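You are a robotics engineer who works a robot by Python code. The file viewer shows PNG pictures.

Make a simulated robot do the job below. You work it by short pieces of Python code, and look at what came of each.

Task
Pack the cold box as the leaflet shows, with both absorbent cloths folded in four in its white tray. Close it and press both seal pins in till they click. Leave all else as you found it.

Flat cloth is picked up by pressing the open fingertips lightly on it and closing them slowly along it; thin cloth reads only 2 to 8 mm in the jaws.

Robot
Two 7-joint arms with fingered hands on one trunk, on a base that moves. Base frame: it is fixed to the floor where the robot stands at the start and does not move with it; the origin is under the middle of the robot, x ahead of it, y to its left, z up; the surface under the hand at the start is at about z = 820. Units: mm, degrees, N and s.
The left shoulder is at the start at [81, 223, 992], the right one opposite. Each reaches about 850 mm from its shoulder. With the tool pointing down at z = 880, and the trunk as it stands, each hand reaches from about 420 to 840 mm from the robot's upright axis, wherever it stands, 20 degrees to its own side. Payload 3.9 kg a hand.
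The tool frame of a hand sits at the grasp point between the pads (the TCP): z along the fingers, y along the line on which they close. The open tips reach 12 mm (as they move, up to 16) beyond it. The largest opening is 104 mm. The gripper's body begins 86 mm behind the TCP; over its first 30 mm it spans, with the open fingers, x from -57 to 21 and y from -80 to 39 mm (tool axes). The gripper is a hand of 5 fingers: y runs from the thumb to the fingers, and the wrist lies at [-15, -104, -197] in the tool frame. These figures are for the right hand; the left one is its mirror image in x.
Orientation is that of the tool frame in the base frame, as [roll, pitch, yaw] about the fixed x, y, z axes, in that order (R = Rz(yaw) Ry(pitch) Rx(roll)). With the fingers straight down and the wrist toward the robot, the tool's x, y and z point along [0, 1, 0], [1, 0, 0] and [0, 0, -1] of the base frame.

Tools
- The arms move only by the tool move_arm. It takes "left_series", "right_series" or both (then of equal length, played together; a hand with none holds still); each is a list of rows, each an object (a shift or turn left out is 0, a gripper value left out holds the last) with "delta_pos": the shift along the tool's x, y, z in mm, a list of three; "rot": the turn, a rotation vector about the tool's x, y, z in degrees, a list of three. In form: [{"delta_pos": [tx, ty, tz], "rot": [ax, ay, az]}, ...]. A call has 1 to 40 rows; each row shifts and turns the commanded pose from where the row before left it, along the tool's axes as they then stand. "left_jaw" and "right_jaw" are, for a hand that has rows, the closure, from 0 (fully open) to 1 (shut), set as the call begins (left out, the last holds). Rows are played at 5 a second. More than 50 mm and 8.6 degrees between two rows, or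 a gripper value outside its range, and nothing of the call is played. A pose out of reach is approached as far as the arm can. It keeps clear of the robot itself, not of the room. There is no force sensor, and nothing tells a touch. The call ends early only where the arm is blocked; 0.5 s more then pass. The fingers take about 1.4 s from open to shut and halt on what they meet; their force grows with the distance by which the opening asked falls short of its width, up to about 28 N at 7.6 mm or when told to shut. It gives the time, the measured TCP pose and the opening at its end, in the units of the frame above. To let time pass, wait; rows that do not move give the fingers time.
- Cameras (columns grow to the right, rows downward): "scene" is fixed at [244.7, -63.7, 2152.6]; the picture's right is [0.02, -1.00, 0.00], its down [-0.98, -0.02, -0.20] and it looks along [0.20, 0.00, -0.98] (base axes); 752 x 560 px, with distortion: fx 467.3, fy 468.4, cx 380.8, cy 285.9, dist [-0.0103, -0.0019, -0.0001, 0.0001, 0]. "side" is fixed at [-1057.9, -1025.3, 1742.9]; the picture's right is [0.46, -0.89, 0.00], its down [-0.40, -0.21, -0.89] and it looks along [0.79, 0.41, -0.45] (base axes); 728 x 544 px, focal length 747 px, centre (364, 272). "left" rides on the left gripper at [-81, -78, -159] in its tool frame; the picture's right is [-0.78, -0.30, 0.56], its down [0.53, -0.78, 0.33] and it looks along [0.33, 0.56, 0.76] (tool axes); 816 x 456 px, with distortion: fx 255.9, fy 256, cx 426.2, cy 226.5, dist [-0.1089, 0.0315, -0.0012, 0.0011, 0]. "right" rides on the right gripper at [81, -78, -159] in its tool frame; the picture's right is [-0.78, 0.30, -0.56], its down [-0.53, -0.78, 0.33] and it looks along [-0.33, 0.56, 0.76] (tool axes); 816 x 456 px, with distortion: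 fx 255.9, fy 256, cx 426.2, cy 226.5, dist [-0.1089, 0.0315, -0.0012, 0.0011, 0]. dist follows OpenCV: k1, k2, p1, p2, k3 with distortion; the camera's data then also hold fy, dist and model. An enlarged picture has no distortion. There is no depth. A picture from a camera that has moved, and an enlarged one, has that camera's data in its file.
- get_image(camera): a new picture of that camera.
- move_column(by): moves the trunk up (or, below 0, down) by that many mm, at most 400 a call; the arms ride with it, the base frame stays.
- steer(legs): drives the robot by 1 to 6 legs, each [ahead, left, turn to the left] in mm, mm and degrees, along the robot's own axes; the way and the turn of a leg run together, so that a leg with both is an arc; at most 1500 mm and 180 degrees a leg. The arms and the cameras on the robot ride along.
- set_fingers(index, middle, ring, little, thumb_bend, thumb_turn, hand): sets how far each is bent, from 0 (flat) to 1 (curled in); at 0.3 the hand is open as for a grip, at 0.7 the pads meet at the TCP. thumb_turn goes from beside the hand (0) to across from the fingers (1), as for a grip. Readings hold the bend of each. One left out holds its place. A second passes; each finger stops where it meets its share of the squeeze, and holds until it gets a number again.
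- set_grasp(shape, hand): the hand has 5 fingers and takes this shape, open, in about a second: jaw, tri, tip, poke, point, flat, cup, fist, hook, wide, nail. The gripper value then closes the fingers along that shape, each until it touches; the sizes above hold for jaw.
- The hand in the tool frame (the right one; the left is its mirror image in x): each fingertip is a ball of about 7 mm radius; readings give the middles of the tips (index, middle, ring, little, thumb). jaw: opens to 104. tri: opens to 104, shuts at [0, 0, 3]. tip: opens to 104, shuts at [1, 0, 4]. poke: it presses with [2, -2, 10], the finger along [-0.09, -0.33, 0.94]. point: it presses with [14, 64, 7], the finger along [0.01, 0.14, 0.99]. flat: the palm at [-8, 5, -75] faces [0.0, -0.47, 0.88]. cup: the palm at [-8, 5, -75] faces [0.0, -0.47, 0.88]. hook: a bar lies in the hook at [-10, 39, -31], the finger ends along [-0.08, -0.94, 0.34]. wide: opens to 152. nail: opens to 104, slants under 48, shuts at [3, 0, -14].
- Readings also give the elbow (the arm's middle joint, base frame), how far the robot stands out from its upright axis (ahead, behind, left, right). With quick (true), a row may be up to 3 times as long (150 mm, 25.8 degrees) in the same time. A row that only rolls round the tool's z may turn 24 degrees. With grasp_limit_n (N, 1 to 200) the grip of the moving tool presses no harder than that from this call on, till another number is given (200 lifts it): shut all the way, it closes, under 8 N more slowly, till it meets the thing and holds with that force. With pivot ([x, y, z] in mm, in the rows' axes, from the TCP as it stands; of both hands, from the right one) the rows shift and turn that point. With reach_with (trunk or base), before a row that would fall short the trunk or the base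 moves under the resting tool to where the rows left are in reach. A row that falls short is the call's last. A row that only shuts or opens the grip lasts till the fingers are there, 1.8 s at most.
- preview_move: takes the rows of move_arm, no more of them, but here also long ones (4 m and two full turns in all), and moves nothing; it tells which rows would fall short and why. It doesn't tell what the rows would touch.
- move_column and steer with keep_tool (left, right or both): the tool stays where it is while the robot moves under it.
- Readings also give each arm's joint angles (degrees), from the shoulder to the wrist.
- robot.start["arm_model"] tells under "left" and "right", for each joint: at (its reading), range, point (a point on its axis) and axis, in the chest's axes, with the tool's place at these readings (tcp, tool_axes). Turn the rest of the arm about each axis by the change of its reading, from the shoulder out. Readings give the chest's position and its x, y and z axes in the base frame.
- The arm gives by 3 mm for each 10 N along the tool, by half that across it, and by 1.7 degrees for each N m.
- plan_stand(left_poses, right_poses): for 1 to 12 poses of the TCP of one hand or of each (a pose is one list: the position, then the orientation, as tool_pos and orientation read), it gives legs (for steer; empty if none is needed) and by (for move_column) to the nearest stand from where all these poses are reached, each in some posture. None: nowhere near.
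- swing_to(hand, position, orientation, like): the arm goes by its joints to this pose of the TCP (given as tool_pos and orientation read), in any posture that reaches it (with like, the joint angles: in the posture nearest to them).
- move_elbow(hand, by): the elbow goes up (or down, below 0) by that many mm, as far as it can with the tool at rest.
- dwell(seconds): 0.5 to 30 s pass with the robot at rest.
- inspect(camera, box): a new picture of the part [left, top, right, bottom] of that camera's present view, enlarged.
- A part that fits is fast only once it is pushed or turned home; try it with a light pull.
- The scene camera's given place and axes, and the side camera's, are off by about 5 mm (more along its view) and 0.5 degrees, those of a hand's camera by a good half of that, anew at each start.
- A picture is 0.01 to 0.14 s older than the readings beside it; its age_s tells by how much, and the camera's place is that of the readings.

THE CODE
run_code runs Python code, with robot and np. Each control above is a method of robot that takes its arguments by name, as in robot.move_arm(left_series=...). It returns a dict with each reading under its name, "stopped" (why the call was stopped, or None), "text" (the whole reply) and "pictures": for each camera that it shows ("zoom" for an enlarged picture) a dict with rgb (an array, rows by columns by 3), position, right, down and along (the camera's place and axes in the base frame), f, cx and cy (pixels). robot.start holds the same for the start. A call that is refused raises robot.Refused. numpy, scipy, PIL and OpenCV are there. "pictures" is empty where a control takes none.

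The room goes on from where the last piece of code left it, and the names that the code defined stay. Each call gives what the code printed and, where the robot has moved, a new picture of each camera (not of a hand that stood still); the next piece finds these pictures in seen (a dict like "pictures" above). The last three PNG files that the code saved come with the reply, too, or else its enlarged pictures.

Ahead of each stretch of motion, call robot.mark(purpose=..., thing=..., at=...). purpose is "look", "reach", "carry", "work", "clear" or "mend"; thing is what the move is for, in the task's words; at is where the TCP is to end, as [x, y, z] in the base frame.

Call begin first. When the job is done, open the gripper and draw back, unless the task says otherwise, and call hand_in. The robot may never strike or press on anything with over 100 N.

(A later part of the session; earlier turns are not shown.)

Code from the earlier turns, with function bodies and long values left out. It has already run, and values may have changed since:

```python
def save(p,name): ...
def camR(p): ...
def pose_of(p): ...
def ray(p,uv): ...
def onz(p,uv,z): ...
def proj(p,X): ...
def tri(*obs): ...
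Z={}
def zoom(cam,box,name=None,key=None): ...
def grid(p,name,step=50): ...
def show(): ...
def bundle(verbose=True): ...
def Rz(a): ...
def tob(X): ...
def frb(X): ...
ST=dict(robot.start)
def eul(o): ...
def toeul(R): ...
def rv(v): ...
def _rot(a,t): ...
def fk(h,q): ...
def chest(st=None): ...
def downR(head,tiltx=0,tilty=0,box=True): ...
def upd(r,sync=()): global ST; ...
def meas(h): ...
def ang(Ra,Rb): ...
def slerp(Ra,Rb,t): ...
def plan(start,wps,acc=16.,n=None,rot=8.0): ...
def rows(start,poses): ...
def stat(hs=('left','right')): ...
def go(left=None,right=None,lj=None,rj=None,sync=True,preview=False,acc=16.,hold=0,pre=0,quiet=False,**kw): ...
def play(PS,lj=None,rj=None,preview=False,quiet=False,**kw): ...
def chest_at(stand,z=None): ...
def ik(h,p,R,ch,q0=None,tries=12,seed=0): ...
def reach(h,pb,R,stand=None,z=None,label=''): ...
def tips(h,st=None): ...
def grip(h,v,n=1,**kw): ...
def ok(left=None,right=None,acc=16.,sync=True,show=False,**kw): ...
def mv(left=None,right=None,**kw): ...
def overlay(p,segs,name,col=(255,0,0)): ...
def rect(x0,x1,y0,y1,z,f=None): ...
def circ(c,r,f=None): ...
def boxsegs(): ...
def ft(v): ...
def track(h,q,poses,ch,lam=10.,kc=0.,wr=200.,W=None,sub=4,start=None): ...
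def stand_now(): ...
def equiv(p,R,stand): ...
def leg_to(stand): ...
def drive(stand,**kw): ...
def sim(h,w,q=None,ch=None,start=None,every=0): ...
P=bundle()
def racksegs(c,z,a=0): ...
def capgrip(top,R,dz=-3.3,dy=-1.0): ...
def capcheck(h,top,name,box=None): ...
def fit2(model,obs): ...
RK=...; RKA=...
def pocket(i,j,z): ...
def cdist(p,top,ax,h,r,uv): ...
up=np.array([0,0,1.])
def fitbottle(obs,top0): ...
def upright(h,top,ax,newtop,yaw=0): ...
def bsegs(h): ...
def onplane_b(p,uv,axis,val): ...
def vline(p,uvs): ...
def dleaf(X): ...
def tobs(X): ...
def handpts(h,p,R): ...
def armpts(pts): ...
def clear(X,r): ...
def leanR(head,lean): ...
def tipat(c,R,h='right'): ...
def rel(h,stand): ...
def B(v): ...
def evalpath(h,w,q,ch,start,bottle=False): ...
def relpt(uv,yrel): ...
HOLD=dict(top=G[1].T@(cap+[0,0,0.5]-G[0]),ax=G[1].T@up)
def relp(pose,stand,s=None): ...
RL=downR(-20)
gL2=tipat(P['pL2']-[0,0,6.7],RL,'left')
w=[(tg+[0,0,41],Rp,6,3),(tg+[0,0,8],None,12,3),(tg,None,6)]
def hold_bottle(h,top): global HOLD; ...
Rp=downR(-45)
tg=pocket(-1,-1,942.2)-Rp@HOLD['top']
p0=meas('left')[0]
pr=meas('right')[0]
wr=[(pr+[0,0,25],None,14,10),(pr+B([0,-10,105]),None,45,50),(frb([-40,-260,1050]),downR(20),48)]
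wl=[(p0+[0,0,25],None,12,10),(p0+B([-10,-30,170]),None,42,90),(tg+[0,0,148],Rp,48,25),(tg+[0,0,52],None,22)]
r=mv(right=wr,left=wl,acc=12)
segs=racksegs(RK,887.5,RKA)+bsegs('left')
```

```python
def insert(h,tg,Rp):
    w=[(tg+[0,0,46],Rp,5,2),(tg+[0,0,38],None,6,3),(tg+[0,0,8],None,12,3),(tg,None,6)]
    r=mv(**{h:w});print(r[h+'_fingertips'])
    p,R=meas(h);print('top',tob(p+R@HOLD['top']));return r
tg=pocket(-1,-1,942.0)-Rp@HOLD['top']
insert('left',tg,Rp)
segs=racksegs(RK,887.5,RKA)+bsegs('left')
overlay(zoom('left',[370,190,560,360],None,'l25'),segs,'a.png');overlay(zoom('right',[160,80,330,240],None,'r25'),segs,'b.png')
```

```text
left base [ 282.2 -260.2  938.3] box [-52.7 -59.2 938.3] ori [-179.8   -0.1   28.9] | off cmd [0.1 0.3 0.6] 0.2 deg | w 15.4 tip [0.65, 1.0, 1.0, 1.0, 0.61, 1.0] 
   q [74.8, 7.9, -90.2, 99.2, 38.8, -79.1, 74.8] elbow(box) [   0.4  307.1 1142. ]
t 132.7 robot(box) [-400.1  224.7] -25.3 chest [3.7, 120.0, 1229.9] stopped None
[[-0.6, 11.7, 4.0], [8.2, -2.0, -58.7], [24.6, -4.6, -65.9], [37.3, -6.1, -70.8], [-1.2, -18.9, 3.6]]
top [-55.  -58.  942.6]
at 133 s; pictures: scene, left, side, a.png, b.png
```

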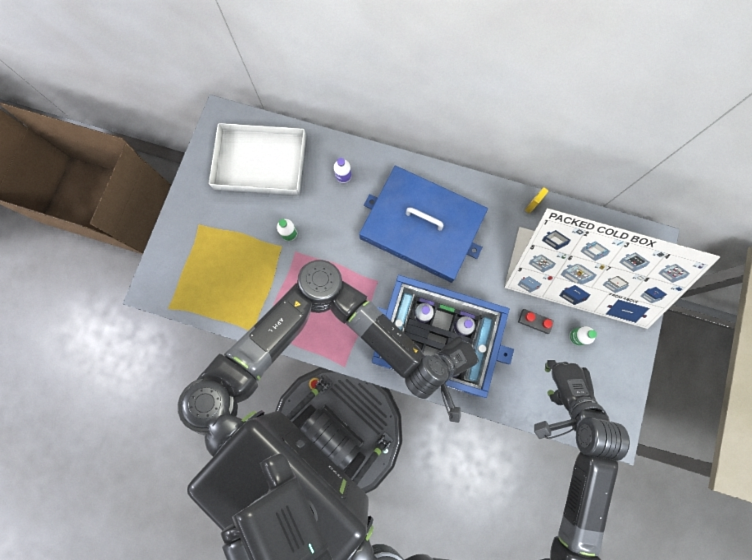

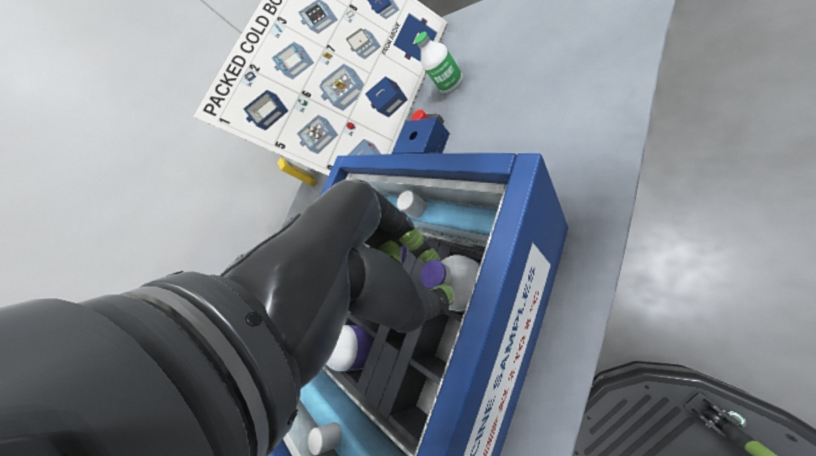

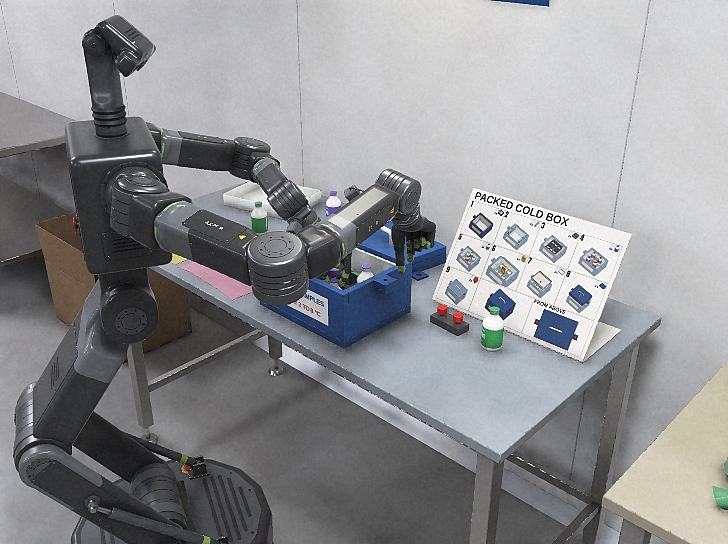

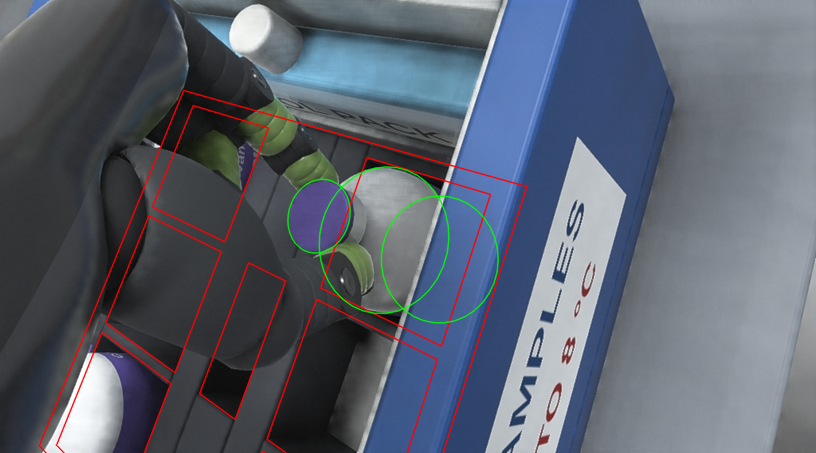

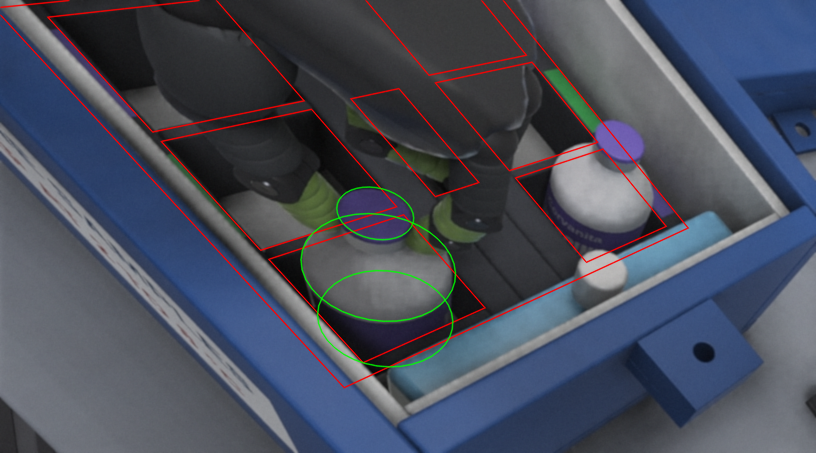

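```python
def release_to(h,top,Rg,label,jaw=0.53):
    p0=meas(h)[0];g=tipat(np.array(top)-[0,0,7],Rg,h)
    robot.mark(purpose='clear',thing='bottle',at=(p0+[0,0,70]).round().tolist())
    grip(h,0.62)
    w=[(p0+[0,0,22],None,14,8),(p0+[0,0,85],None,45,45),(g+[0,0,85],Rg,48,55),(g+[0,0,20],None,22,5),(g,None,9)]
    sim(h,w)
    robot.mark(purpose='reach',thing=label,at=g.round().tolist())
    r=mv(**{h:w,h[0]+'j':jaw});capcheck(h,top,'a.png');return g
g=release_to('left',P['pL1'],downR(-8),'vaccine bottle')
```

```text
left w 38.5 [0.53, 0.94, 0.95, 0.97, 0.55, 1.0] [[-0.3, 26.4, 4.3], [9.0, -3.3, -48.0], [24.6, -6.7, -55.5], [36.3, -7.8, -63.0], [0.0, -27.9, 2.2]] pos [282.2, -260.5, 938.1] None t 134.5
 sim left 21 [ 72.  47. -76.  45.  69. -46.  20.] elb [   6.  524. 1160.] wr [ 290.  429. 1114.] err 0.1
  max err 0.2 min elbow z 1146 min margin [88. 31. 58. 35. 95. 29. 98.]
left base [836.1  57.8 918. ] box [391.  400.1 918. ] ori [179.7  -0.1  65.8] | off cmd [0.1 0.5 0.9] 0.3 deg | w 46.6 tip [0.51, 0.93, 0.95, 0.96, 0.52, 1.0] 
   q [71.7, 47.5, -74.6, 46.7, 67.4, -46.6, 20.7] elbow(box) [   3.6  529.8 1160. ]
t 139.9 robot(box) [-400.1  224.7] -25.3 chest [5.5, 121.9, 1230.9] stopped None
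at 140 s; pictures: scene, left, side, a.png
```

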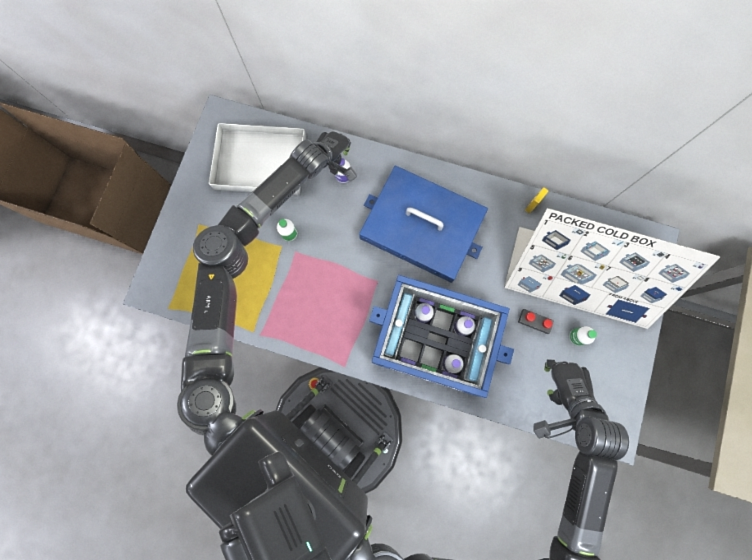

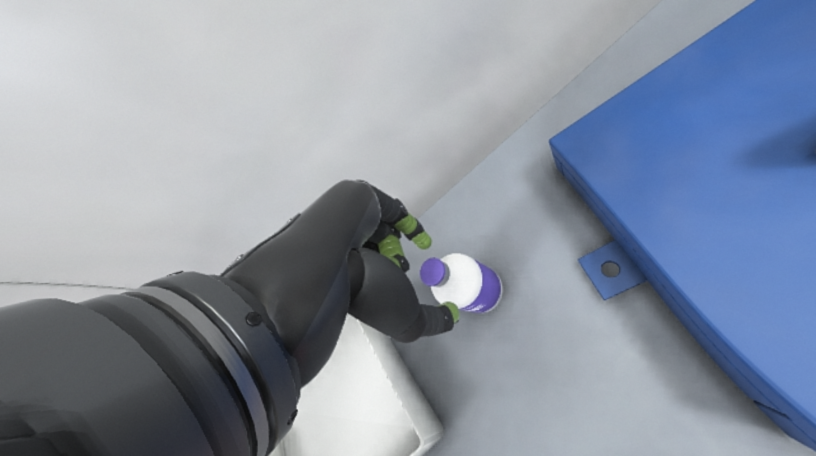

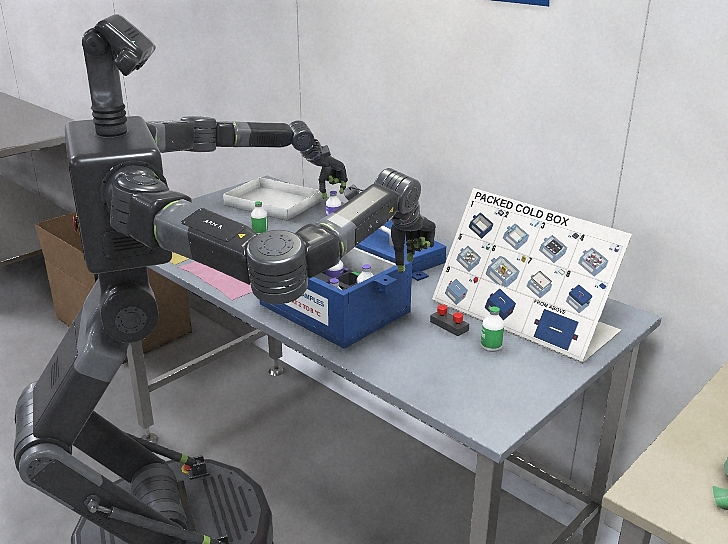

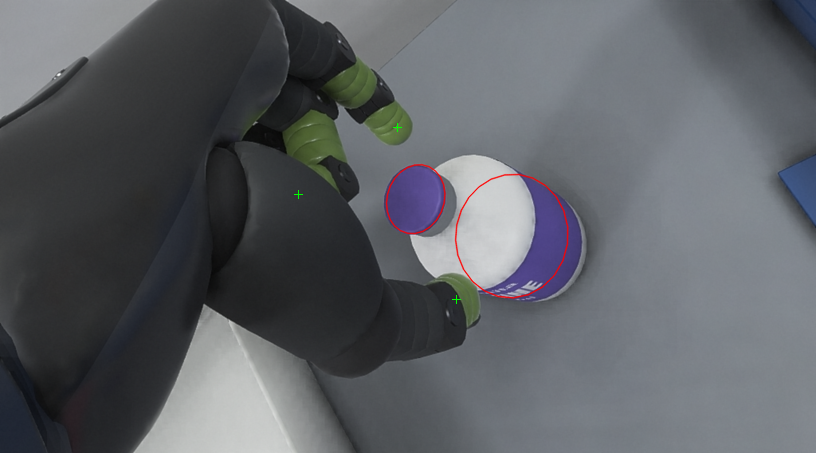

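```python
def pick_to(h,top,ij,Rp,label,via=None):
    global HOLD
    r=upd(robot.move_arm(**{h+'_series':[dict(delta_pos=[0,0,0.6])],h+'_jaw':1.0,'grasp_limit_n':12}))
    ft_=np.array(r[h+'_fingertips']);print(r[h+'_grip_width'],ft_[[0,4]].tolist())
    assert 13<r[h+'_grip_width']<25
    hold_bottle(h,top);HOLD['top'][1]=(ft_[0,1]+ft_[4,1])/2+0.8
    tg=pocket(*ij,942.0)-Rp@HOLD['top'];p0=meas(h)[0];dv=tg-p0;dv[2]=0;dv*=30/np.linalg.norm(dv)
    w=[(p0+[0,0,25],None,12,10),(p0+dv+[0,0,170],None,42,90),(tg+[0,0,148],Rp,48,25),(tg+[0,0,52],None,22)]
    sim(h,w);robot.mark(purpose='carry',thing=label,at=tg.round().tolist())
    r=mv(**{h:w},acc=12);print(np.array(r[h+'_fingertips'])[[0,4]].tolist(),'top',tob(meas(h)[0]+meas(h)[1]@HOLD['top']),'pocket',tob(pocket(*ij,994)))
    return tg
def bcheck(h,other=None):
    segs=racksegs(RK,887.5,RKA)+bsegs(h)
    overlay(zoom(h,[370,190,560,360] if h=='left' else [290,190,480,360],None,'bh'),segs,'a.png')
    if other:
        p=dict(robot.get_image(camera=other)['pictures'][other],name=other);u=proj(p,meas(h)[0]-[0,0,50])[0]
        u=np.clip(u,[85,80],[p['rgb'].shape[1]-85,p['rgb'].shape[0]-80]);d_=85 if other!='scene' else 40
        overlay(zoom(other,[u[0]-d_,u[1]-d_*0.9,u[0]+d_,u[1]+d_*0.9],None,'bo'),segs,'b.png')
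Rp=downR(-55)
tg=pick_to('left',P['pL1'],(-1,1),Rp,'vaccine bottle');bcheck('left','right')
```

```text
12.1 [[-1.9, 12.9, 4.9], [0.1, -18.5, 3.1]]
Traceback (most recent call last):
  File "code72", line 21, in <module>
    tg=pick_to('left',P['pL1'],(-1,1),Rp,'vaccine bottle');bcheck('left','right')
  File "code72", line 6, in pick_to
    assert 13<r[h+'_grip_width']<25
           ^^^^^^^^^^^^^^^^^^^^^^^^
AssertionError
at 142 s; pictures: scene, left, side
```

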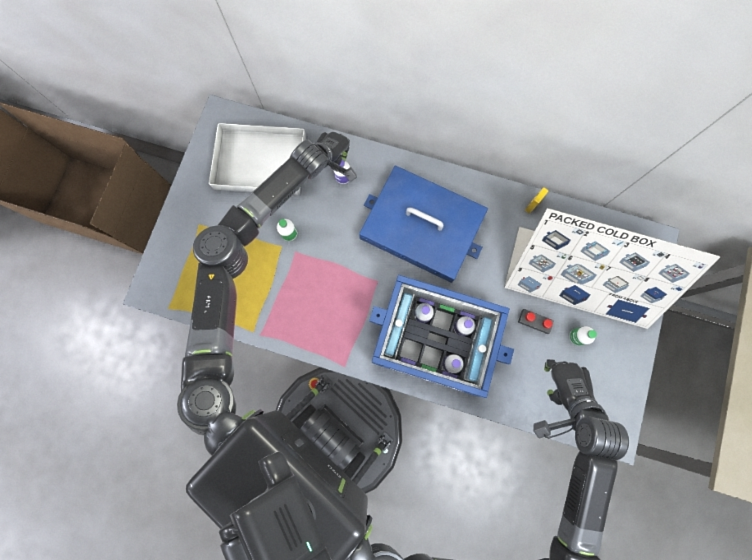

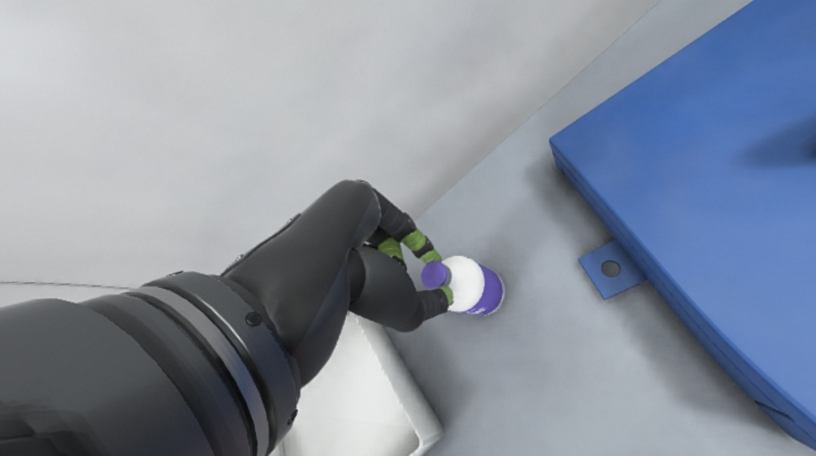

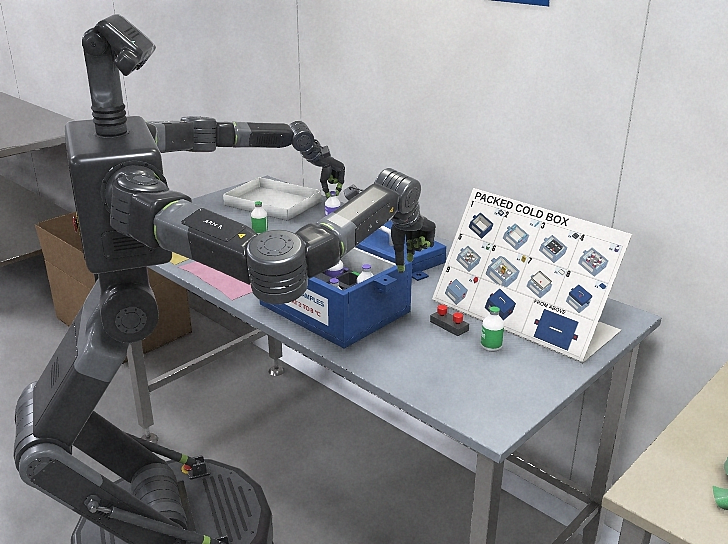

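```python
def close_cap(h):
    r=upd(robot.move_arm(**{h+'_series':[dict(delta_pos=[0,0,0.6])],h+'_jaw':1.0,'grasp_limit_n':12}))
def carry_to(h,top,ij,Rp,label,other=None):
    ft_=np.array(ST[h+'_fingertips']);print(ST[h+'_grip_width'],ft_[[0,4]].tolist())
    assert 27<ft_[0,1]-ft_[4,1]<38
    hold_bottle(h,top);HOLD['top'][1]=(ft_[0,1]+ft_[4,1])/2+0.8
    tg=pocket(*ij,942.0)-Rp@HOLD['top'];p0=meas(h)[0];dv=tg-p0;dv[2]=0;dv*=30/np.linalg.norm(dv)
    w=[(p0+[0,0,25],None,12,10),(p0+dv+[0,0,170],None,42,90),(tg+[0,0,148],Rp,48,25),(tg+[0,0,52],None,22)]
    sim(h,w);robot.mark(purpose='carry',thing=label,at=tg.round().tolist())
    r=mv(**{h:w},**(other or {}),acc=12);print(np.array(r[h+'_fingertips'])[[0,4]].tolist(),'top',tob(meas(h)[0]+meas(h)[1]@HOLD['top']),'pocket',tob(pocket(*ij,994)))
    return tg
tg=carry_to('left',P['pL1'],(-1,1),Rp,'vaccine bottle');bcheck('left','right')
```

```text
12.1 [[-1.9, 12.9, 4.9], [0.1, -18.5, 3.1]]
hold [-1.2 -0.1 -3.7]
 sim left 21 [ 78.  29. -86. 123.  46. -78.  66.] elb [  27.  425. 1167.] wr [ -99.  150. 1188.] err 0.0
  max err 0.2 min elbow z 1162 min margin [ 82.  51.  61.  20.  97.  31. 106.]
left base [ 315.8 -151.1  992.4] box [-50.8  54.9 992.4] ori [179.9   0.4  18.9] | off cmd [ 0.5 -1.   2.1] 0.4 deg | w 12.1 tip [0.65, 1.0, 1.0, 1.0, 0.62, 1.0] 
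   q [79.5, 30.0, -86.5, 123.8, 47.4, -76.9, 66.4] elbow(box) [  27.   427.3 1174. ]
t 147.5 robot(box) [-400.2  224.7] -25.3 chest [4.2, 120.8, 1229.3] stopped None
[[-1.9, 12.9, 4.9], [-2.5, -18.7, 3.1]] top [-52.9  55.9 996.1] pocket [-53.6  56.7 994. ]
at 147 s; pictures: scene, left, side, a.png, b.png
```

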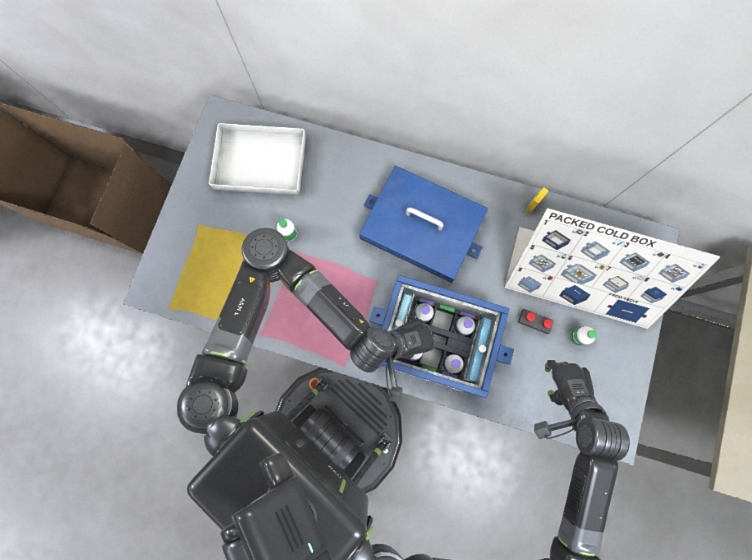

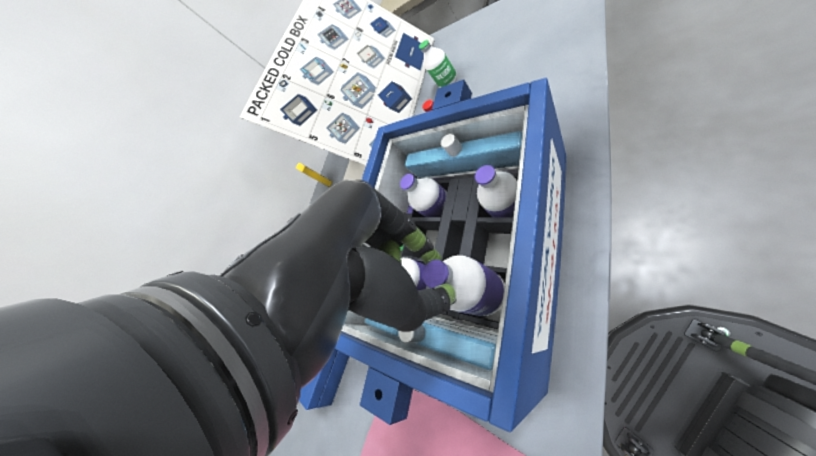

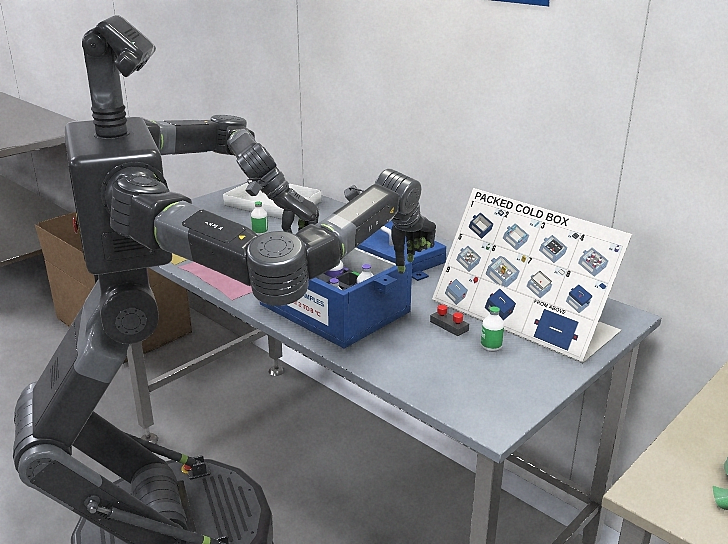

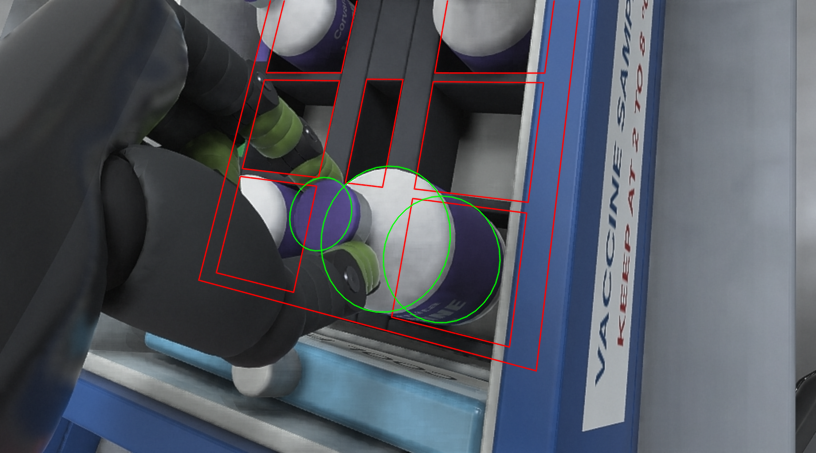

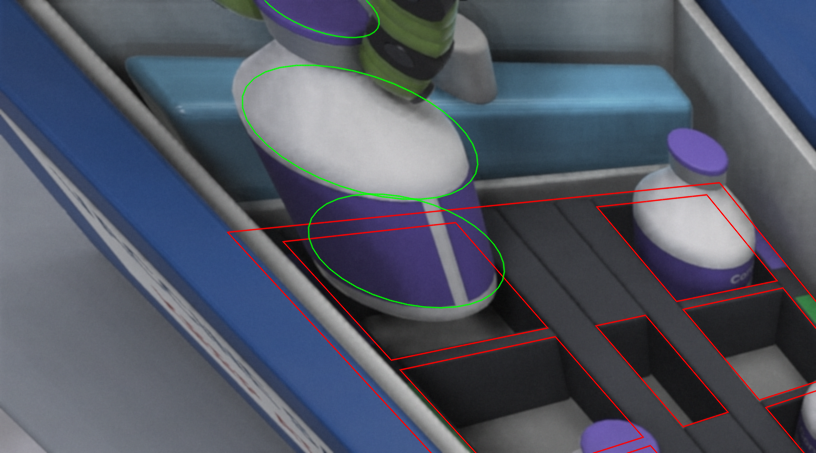

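```python
HOLD['top']=HOLD['top']+[-1.5,-0.3,0]
tg=pocket(-1,1,942.0)-Rp@HOLD['top']
insert('left',tg,Rp);bcheck('left','right')
```

```text
left base [ 317.2 -150.2  938.9] box [-49.7  56.2 938.9] ori [179.9  -0.1  18.9] | off cmd [ 0.3 -0.3  0.6] 0.1 deg | w 11.9 tip [0.65, 1.0, 1.0, 1.0, 0.62, 1.0] 
   q [74.1, 30.0, -91.4, 121.5, 38.9, -72.9, 67.4] elbow(box) [  20.8  430.7 1147. ]
t 149.3 robot(box) [-400.1  224.7] -25.3 chest [4.0, 120.8, 1230.1] stopped None
[[-1.9, 12.9, 4.9], [8.6, -3.0, -58.5], [24.8, -4.0, -64.6], [36.5, -5.9, -69.5], [-1.0, -19.4, 2.7]]
top [-53.2  56.5 942.6]
at 149 s; pictures: scene, left, side, a.png, b.png
```

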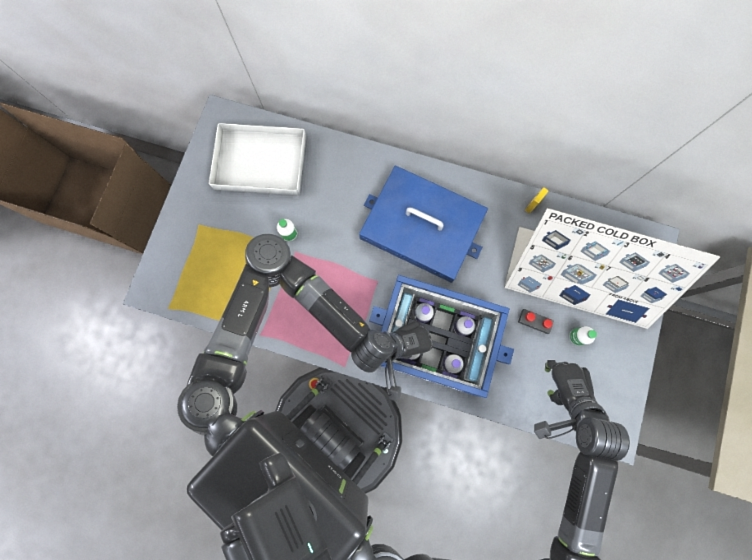

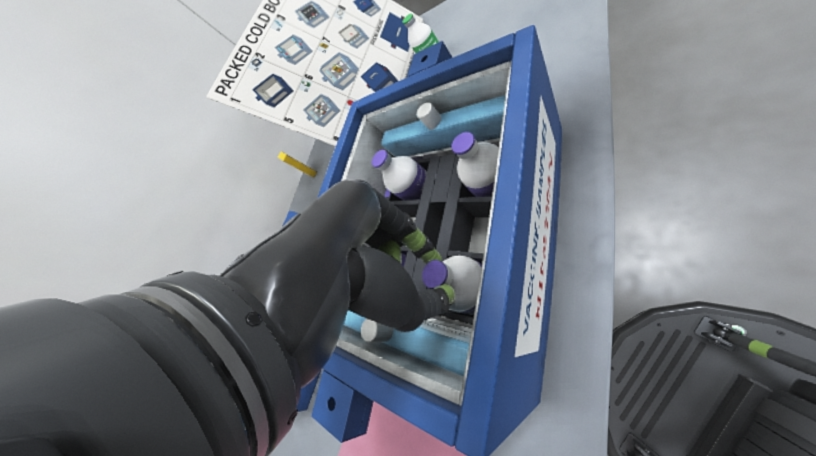

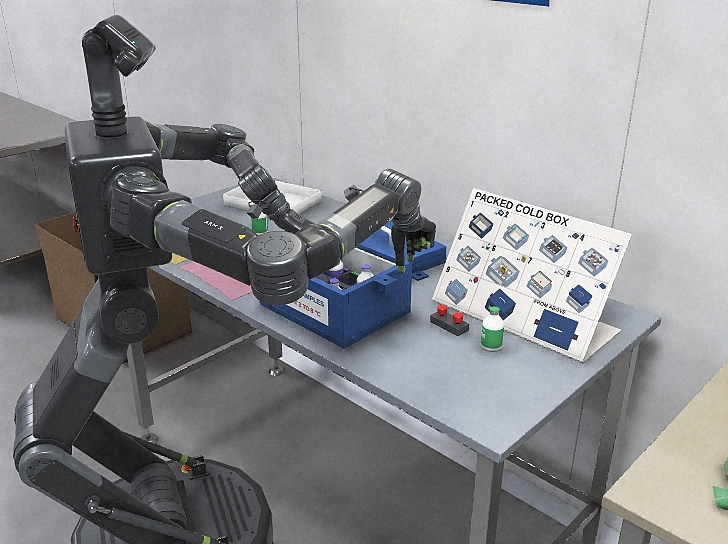

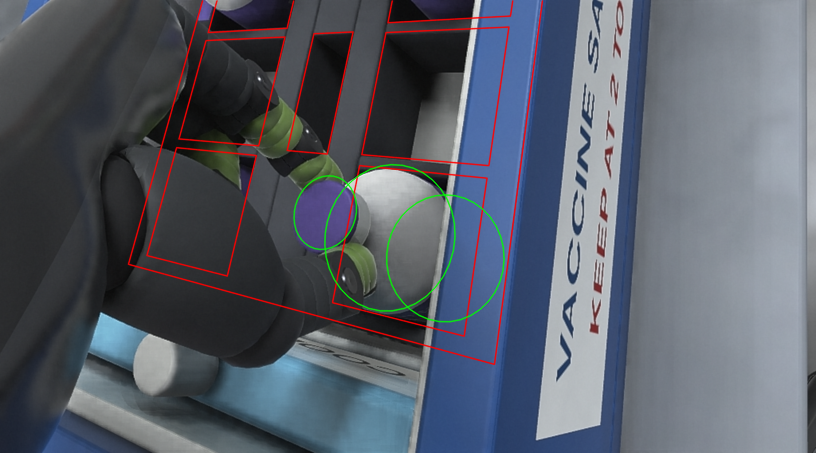

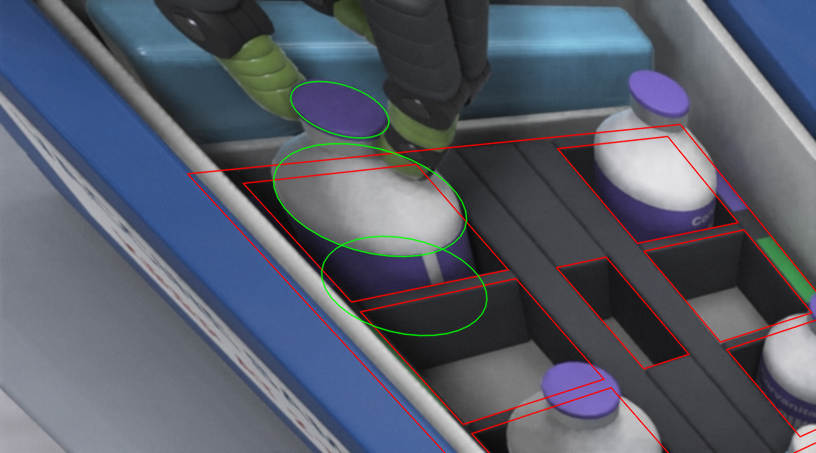

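```python
def dboxo(X):
    "distance to the outside of the cold box with its ears"
    def d(lo,hi): return np.linalg.norm(np.maximum(np.maximum(np.array(lo)-X,X-np.array(hi)),0),axis=1)
    return np.minimum(d([-116.5,-149,820],[116.5,149,962]),d([-20,-187,935],[20,187,962]))
for hd,ln in((14,-33),(5,-33),(14,-38),(-5,-28)):
    RgR=leanR(hd,ln);gR=tipat(P['gR']-[0,0,6.6],RgR)
    w=[(gR+[0,0,60],RgR,40,30),(gR+[0,0,20],None,20,5),(gR,None,9)]
    print(hd,ln,'box clearance',round(min((dboxo(X)-r_).min() for X,r_ in [handpts('right',*a) for a in plan(meas('right'),w)])))
    q,e=evalpath('right',w,ST['right_joint angles'],chest(),meas('right'))
    RpR=leanR(70,ln);tgR=tipat(pocket(1,0,935),RpR)
    w=[(gR+[0,0,25],None,12,10),(gR+B([-15,25,170]),None,42,90),(tgR+[0,0,148],RpR,48,25),(tgR,None,22)]
    evalpath('right',w,q,chest(),e,True)
```

```text
14 -33 box clearance 51
   n 12 hand 76 arm 263 bottle 0 err 0.2 margins [ 91.  52.  69.  40.  71.  51. 142.] minElbZ 1144 end q [ 73.  29. -78.  42.  64. -34. -30.]
   n 21 hand 80 arm 267 bottle 55 err 0.2 margins [ 84.  52.  64.  39.  87.  60. 135.] minElbZ 1130 end q [ 69.  34. -83. 100.  64. -40. -37.]
5 -33 box clearance 39
   n 12 hand 76 arm 252 bottle 0 err 0.2 margins [ 91.  50.  66.  40.  71.  51. 154.] minElbZ 1147 end q [ 74.  27. -81.  42.  53. -37. -11.]
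   n 22 hand 79 arm 256 bottle 54 err 0.2 margins [ 83.  50.  63.  39.  87.  57. 136.] minElbZ 1133 end q [ 70.  34. -84. 100.  64. -40. -36.]
14 -38 box clearance 37
   n 12 hand 76 arm 262 bottle 0 err 0.2 margins [ 91.  53.  67.  45.  71.  51. 152.] minElbZ 1141 end q [ 72.  30. -80.  47.  53. -32. -20.]
   n 21 hand 80 arm 265 bottle 55 err 0.2 margins [ 85.  54.  62.  36.  94.  62. 140.] minElbZ 1127 end q [ 68.  35. -85. 103.  55. -37. -32.]
-5 -28 box clearance 55
   n 12 hand 76 arm 243 bottle 0 err 0.2 margins [ 90.  46.  65.  33.  72.  51. 154.] minElbZ 1153 end q [ 76.  23. -82.  35.  53. -41.  -3.]
   n 23 hand 79 arm 247 bottle 54 err 0.3 margins [ 82.  46.  64.  35.  81.  53. 132.] minElbZ 1136 end q [ 71.  33. -83.  97.  72. -43. -40.]
at 149 s; pictures: none, as the robot has not moved
```

```python
RgR=leanR(10,-31);gR=tipat(P['gR']-[0,0,6.6],RgR)
RgL=downR(-15);gL=tipat(P['gL']-[0,0,7.2],RgL,'left')
p0=meas('left')[0]
robot.mark(purpose='clear',thing='vaccine bottle',at=(p0+[0,0,70]).round().tolist())
grip('left',0.62)
wl=[(p0+[0,0,22],None,14,8),(p0+[0,0,85],None,45,45),(gL+[0,0,85],RgL,48,55),(gL+[0,0,20],None,22,5),(gL,None,8)]
wr=[(gR+[0,0,60],RgR,40,30),(gR+[0,0,20],None,20,5),(gR,None,8)]
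sim('left',wl)
robot.mark(purpose='reach',thing='diluent bottles',at=gL.round().tolist())
r=mv(left=wl,right=wr,lj=0.53,rj=0.53)
capcheck('left',P['gL'],'a.png');capcheck('right',P['gR'],'b.png')
overlay(zoom('scene',[380,275,500,395],None,'s30'),racksegs(RK,887.5,RKA),'c.png')
```

```text
left w 39.2 [0.54, 0.93, 0.96, 0.96, 0.55, 1.0] [[0.4, 26.8, 3.7], [9.5, -3.2, -47.4], [24.5, -5.8, -55.6], [36.9, -8.0, -62.0], [0.0, -28.1, 2.9]] pos [317.0, -150.0, 937.7] None t 151.1
 sim left 18 [ 71.  92. -92. 107.  58. -38.  43.] elb [-149.  711. 1225.] wr [  74.  538. 1115.] err 0.1
  max err 0.2 min elbow z 1151 min margin [ 87.  52.  55.  10.  97.  36. 105.]
left base [652.1 210.8 918.4] box [171.7 496.  918.4] ori [180.   -0.1  58.9] | off cmd [ 0.1 -0.8  1.1] 0.1 deg | w 47.1 tip [0.51, 0.93, 0.95, 0.96, 0.52, 1.0] 
   q [64.6, 91.9, -85.7, 107.7, 57.5, -38.3, 43.4] elbow(box) [-149.6  710.4 1227. ]
right base [ 361.  -621.5  917.2] box [ 123.3 -384.4  917.2] ori [-179.6   31.    83.9] | off cmd [-1.2 -0.7  0.3] 0.4 deg | w 48.0 tip [0.51, 0.93, 0.95, 0.96, 0.53, 1.0] 
   q [73.9, 28.1, -79.3, 41.3, 62.7, -35.8, -23.8] elbow(box) [-282.8 -232.8 1148. ]
t 156.2 robot(box) [-400.1  224.7] -25.3 chest [5.6, 123.0, 1229.4] stopped None
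at 156 s; pictures: scene, right, left, side, a.png, b.png, c.png
```

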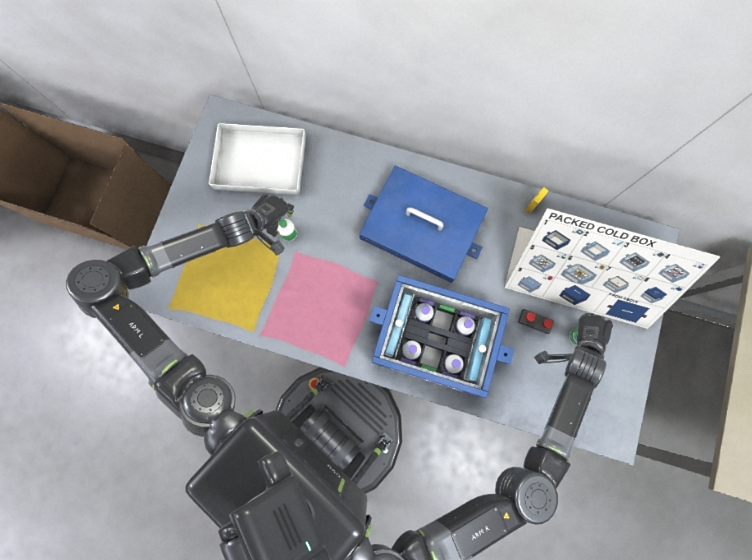

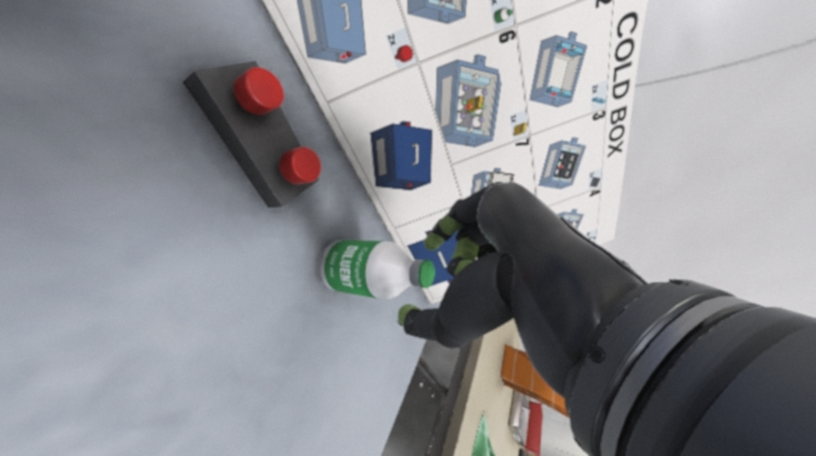

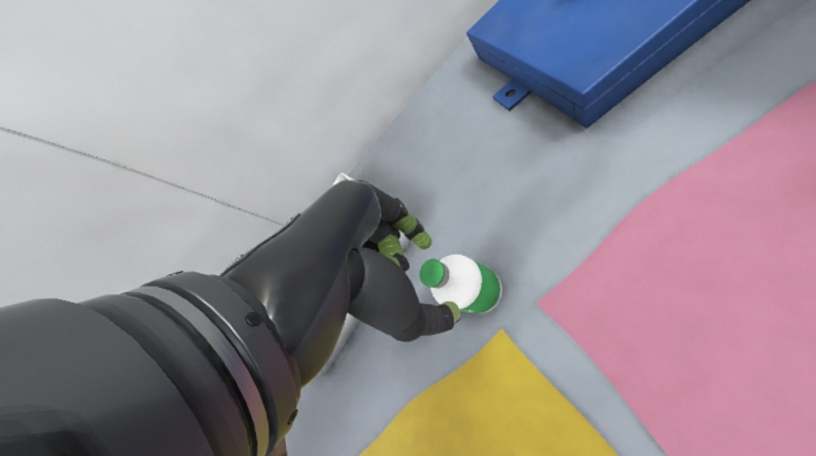

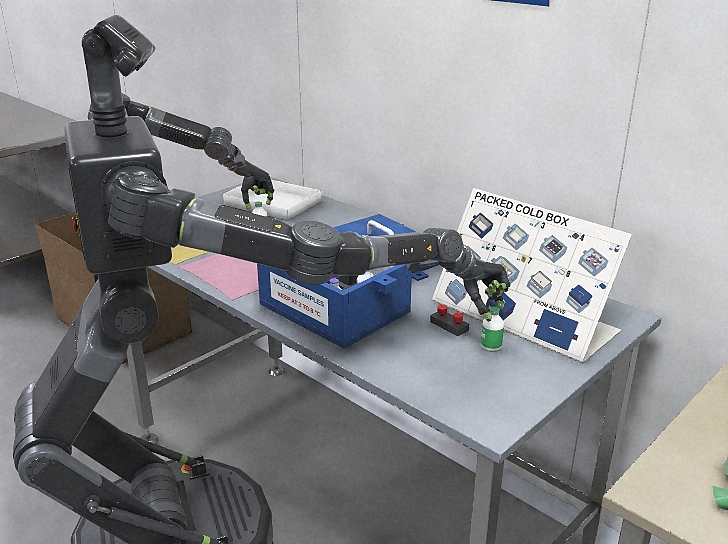

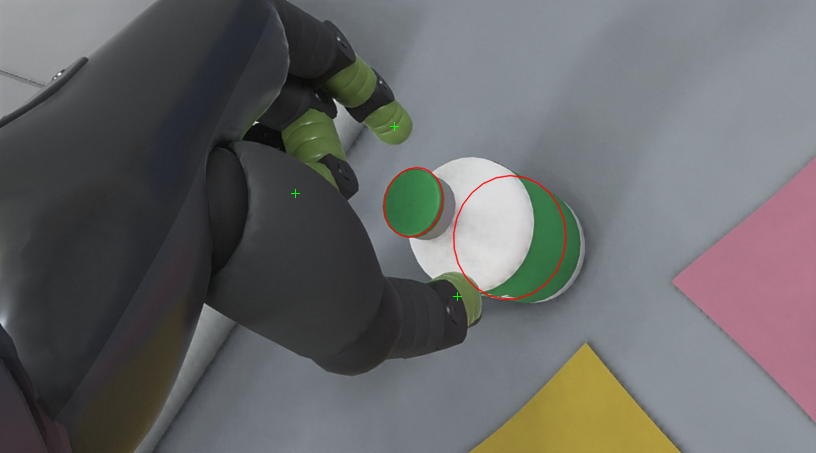

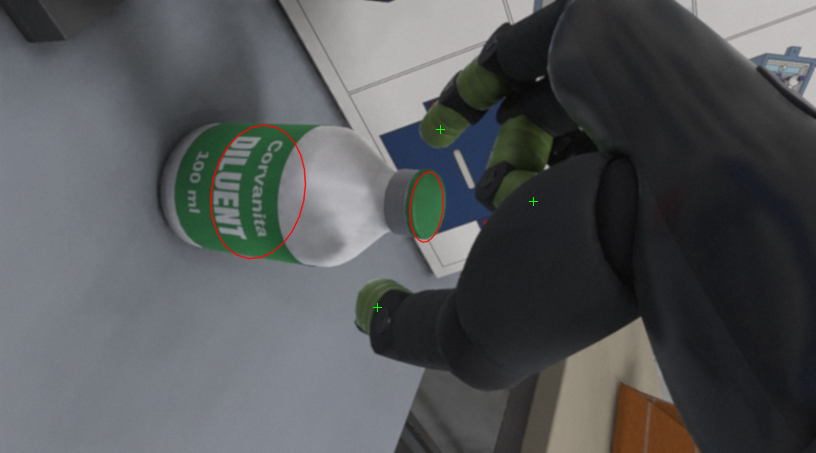

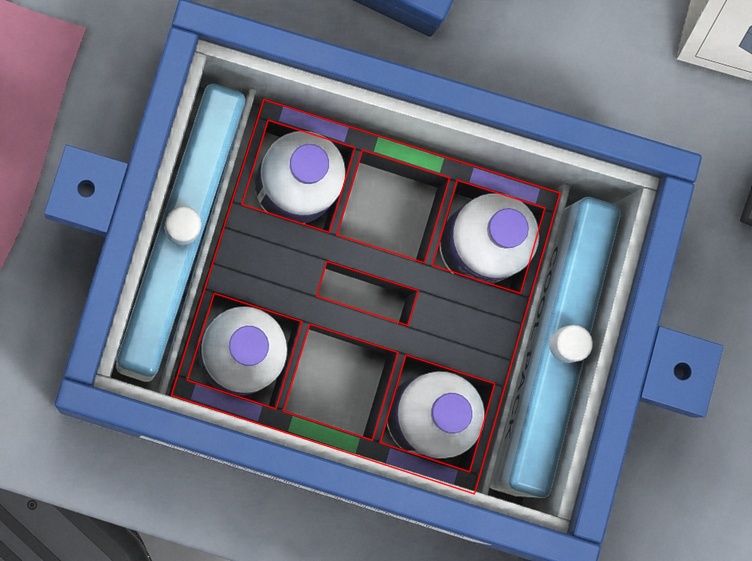

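```python
zoom('right',[170,30,370,230],'c.png','r30pin')
r=upd(robot.move_arm(left_series=[dict(delta_pos=[0,0,0.9])],right_series=[dict(delta_pos=[0,0.6,0.2])],left_jaw=1.0,right_jaw=1.0,grasp_limit_n=12))
ft_=np.array(ST['right_fingertips']);print(ft_[[0,4]].tolist());assert 27<ft_[0,1]-ft_[4,1]<38
hold_bottle('right',P['gR']+[0,0,0.3]);HOLD['top'][1]=(ft_[0,1]+ft_[4,1])/2+0.8;HOLDR=dict(HOLD)
pr=meas('right')[0]
wr=[(pr+[0,0,25],None,12,10),(pr+B([-15,15,170]),None,42,90),(frb([60,-270,1087]),leanR(35,-31),40)]
Rp=downR(-45)
tg=carry_to('left',P['gL'],(-1,0),Rp,'diluent bottles',other=dict(right=wr));bcheck('left');overlay(zoom('scene',[395,320,475,380],None,'bo'),racksegs(RK,887.5,RKA)+bsegs('left'),'b.png')
```

```text
[[1.1, 13.5, 4.6], [-0.2, -17.9, 2.9]]
hold [-2.5  0.1 -2.8]
17.4 [[-1.3, 13.9, 4.0], [-0.7, -16.9, 1.6]]
hold [-0.2 -1.1 -3.5]
 sim left 20 [ 78.  16. -86. 113.  44. -86.  75.] elb [  19.  353. 1163.] wr [-117.   83. 1188.] err 0.0
  max err 0.2 min elbow z 1163 min margin [83. 38. 61. 13. 92. 21. 97.]
left base [ 296.4 -203.1  990.3] box [-55.   -0.4 990.3] ori [180.    0.3  28.6] | off cmd [-1.1  1.  -0.2] 0.4 deg | w 14.3 tip [0.64, 1.0, 1.0, 1.0, 0.63, 1.0] 
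   q [77.8, 17.2, -85.0, 114.1, 43.5, -86.0, 75.0] elbow(box) [  18.5  356.1 1161. ]
right base [ 331.7 -493.7 1087.3] box [  59.7 -269.8 1087.3] ori [179.7  30.9 108.4] | off cmd [-0.2  0.3  0.3] 0.4 deg | w 17.2 tip [0.65, 1.0, 1.0, 1.0, 0.62, 1.0] 
   q [83.9, 48.5, -73.5, 86.3, 74.8, -55.1, -31.3] elbow(box) [-373.9 -295.6 1209. ]
t 164.0 robot(box) [-400.2  224.7] -25.3 chest [4.6, 120.3, 1229.6] stopped None
[[-0.2, 12.8, 4.6], [-0.2, -16.9, 2.5]] top [-55.6  -0.1 993.8] pocket [-54.3  -0.8 994. ]
at 164 s; pictures: scene, right, left, side, c.png, a.png, b.png
```

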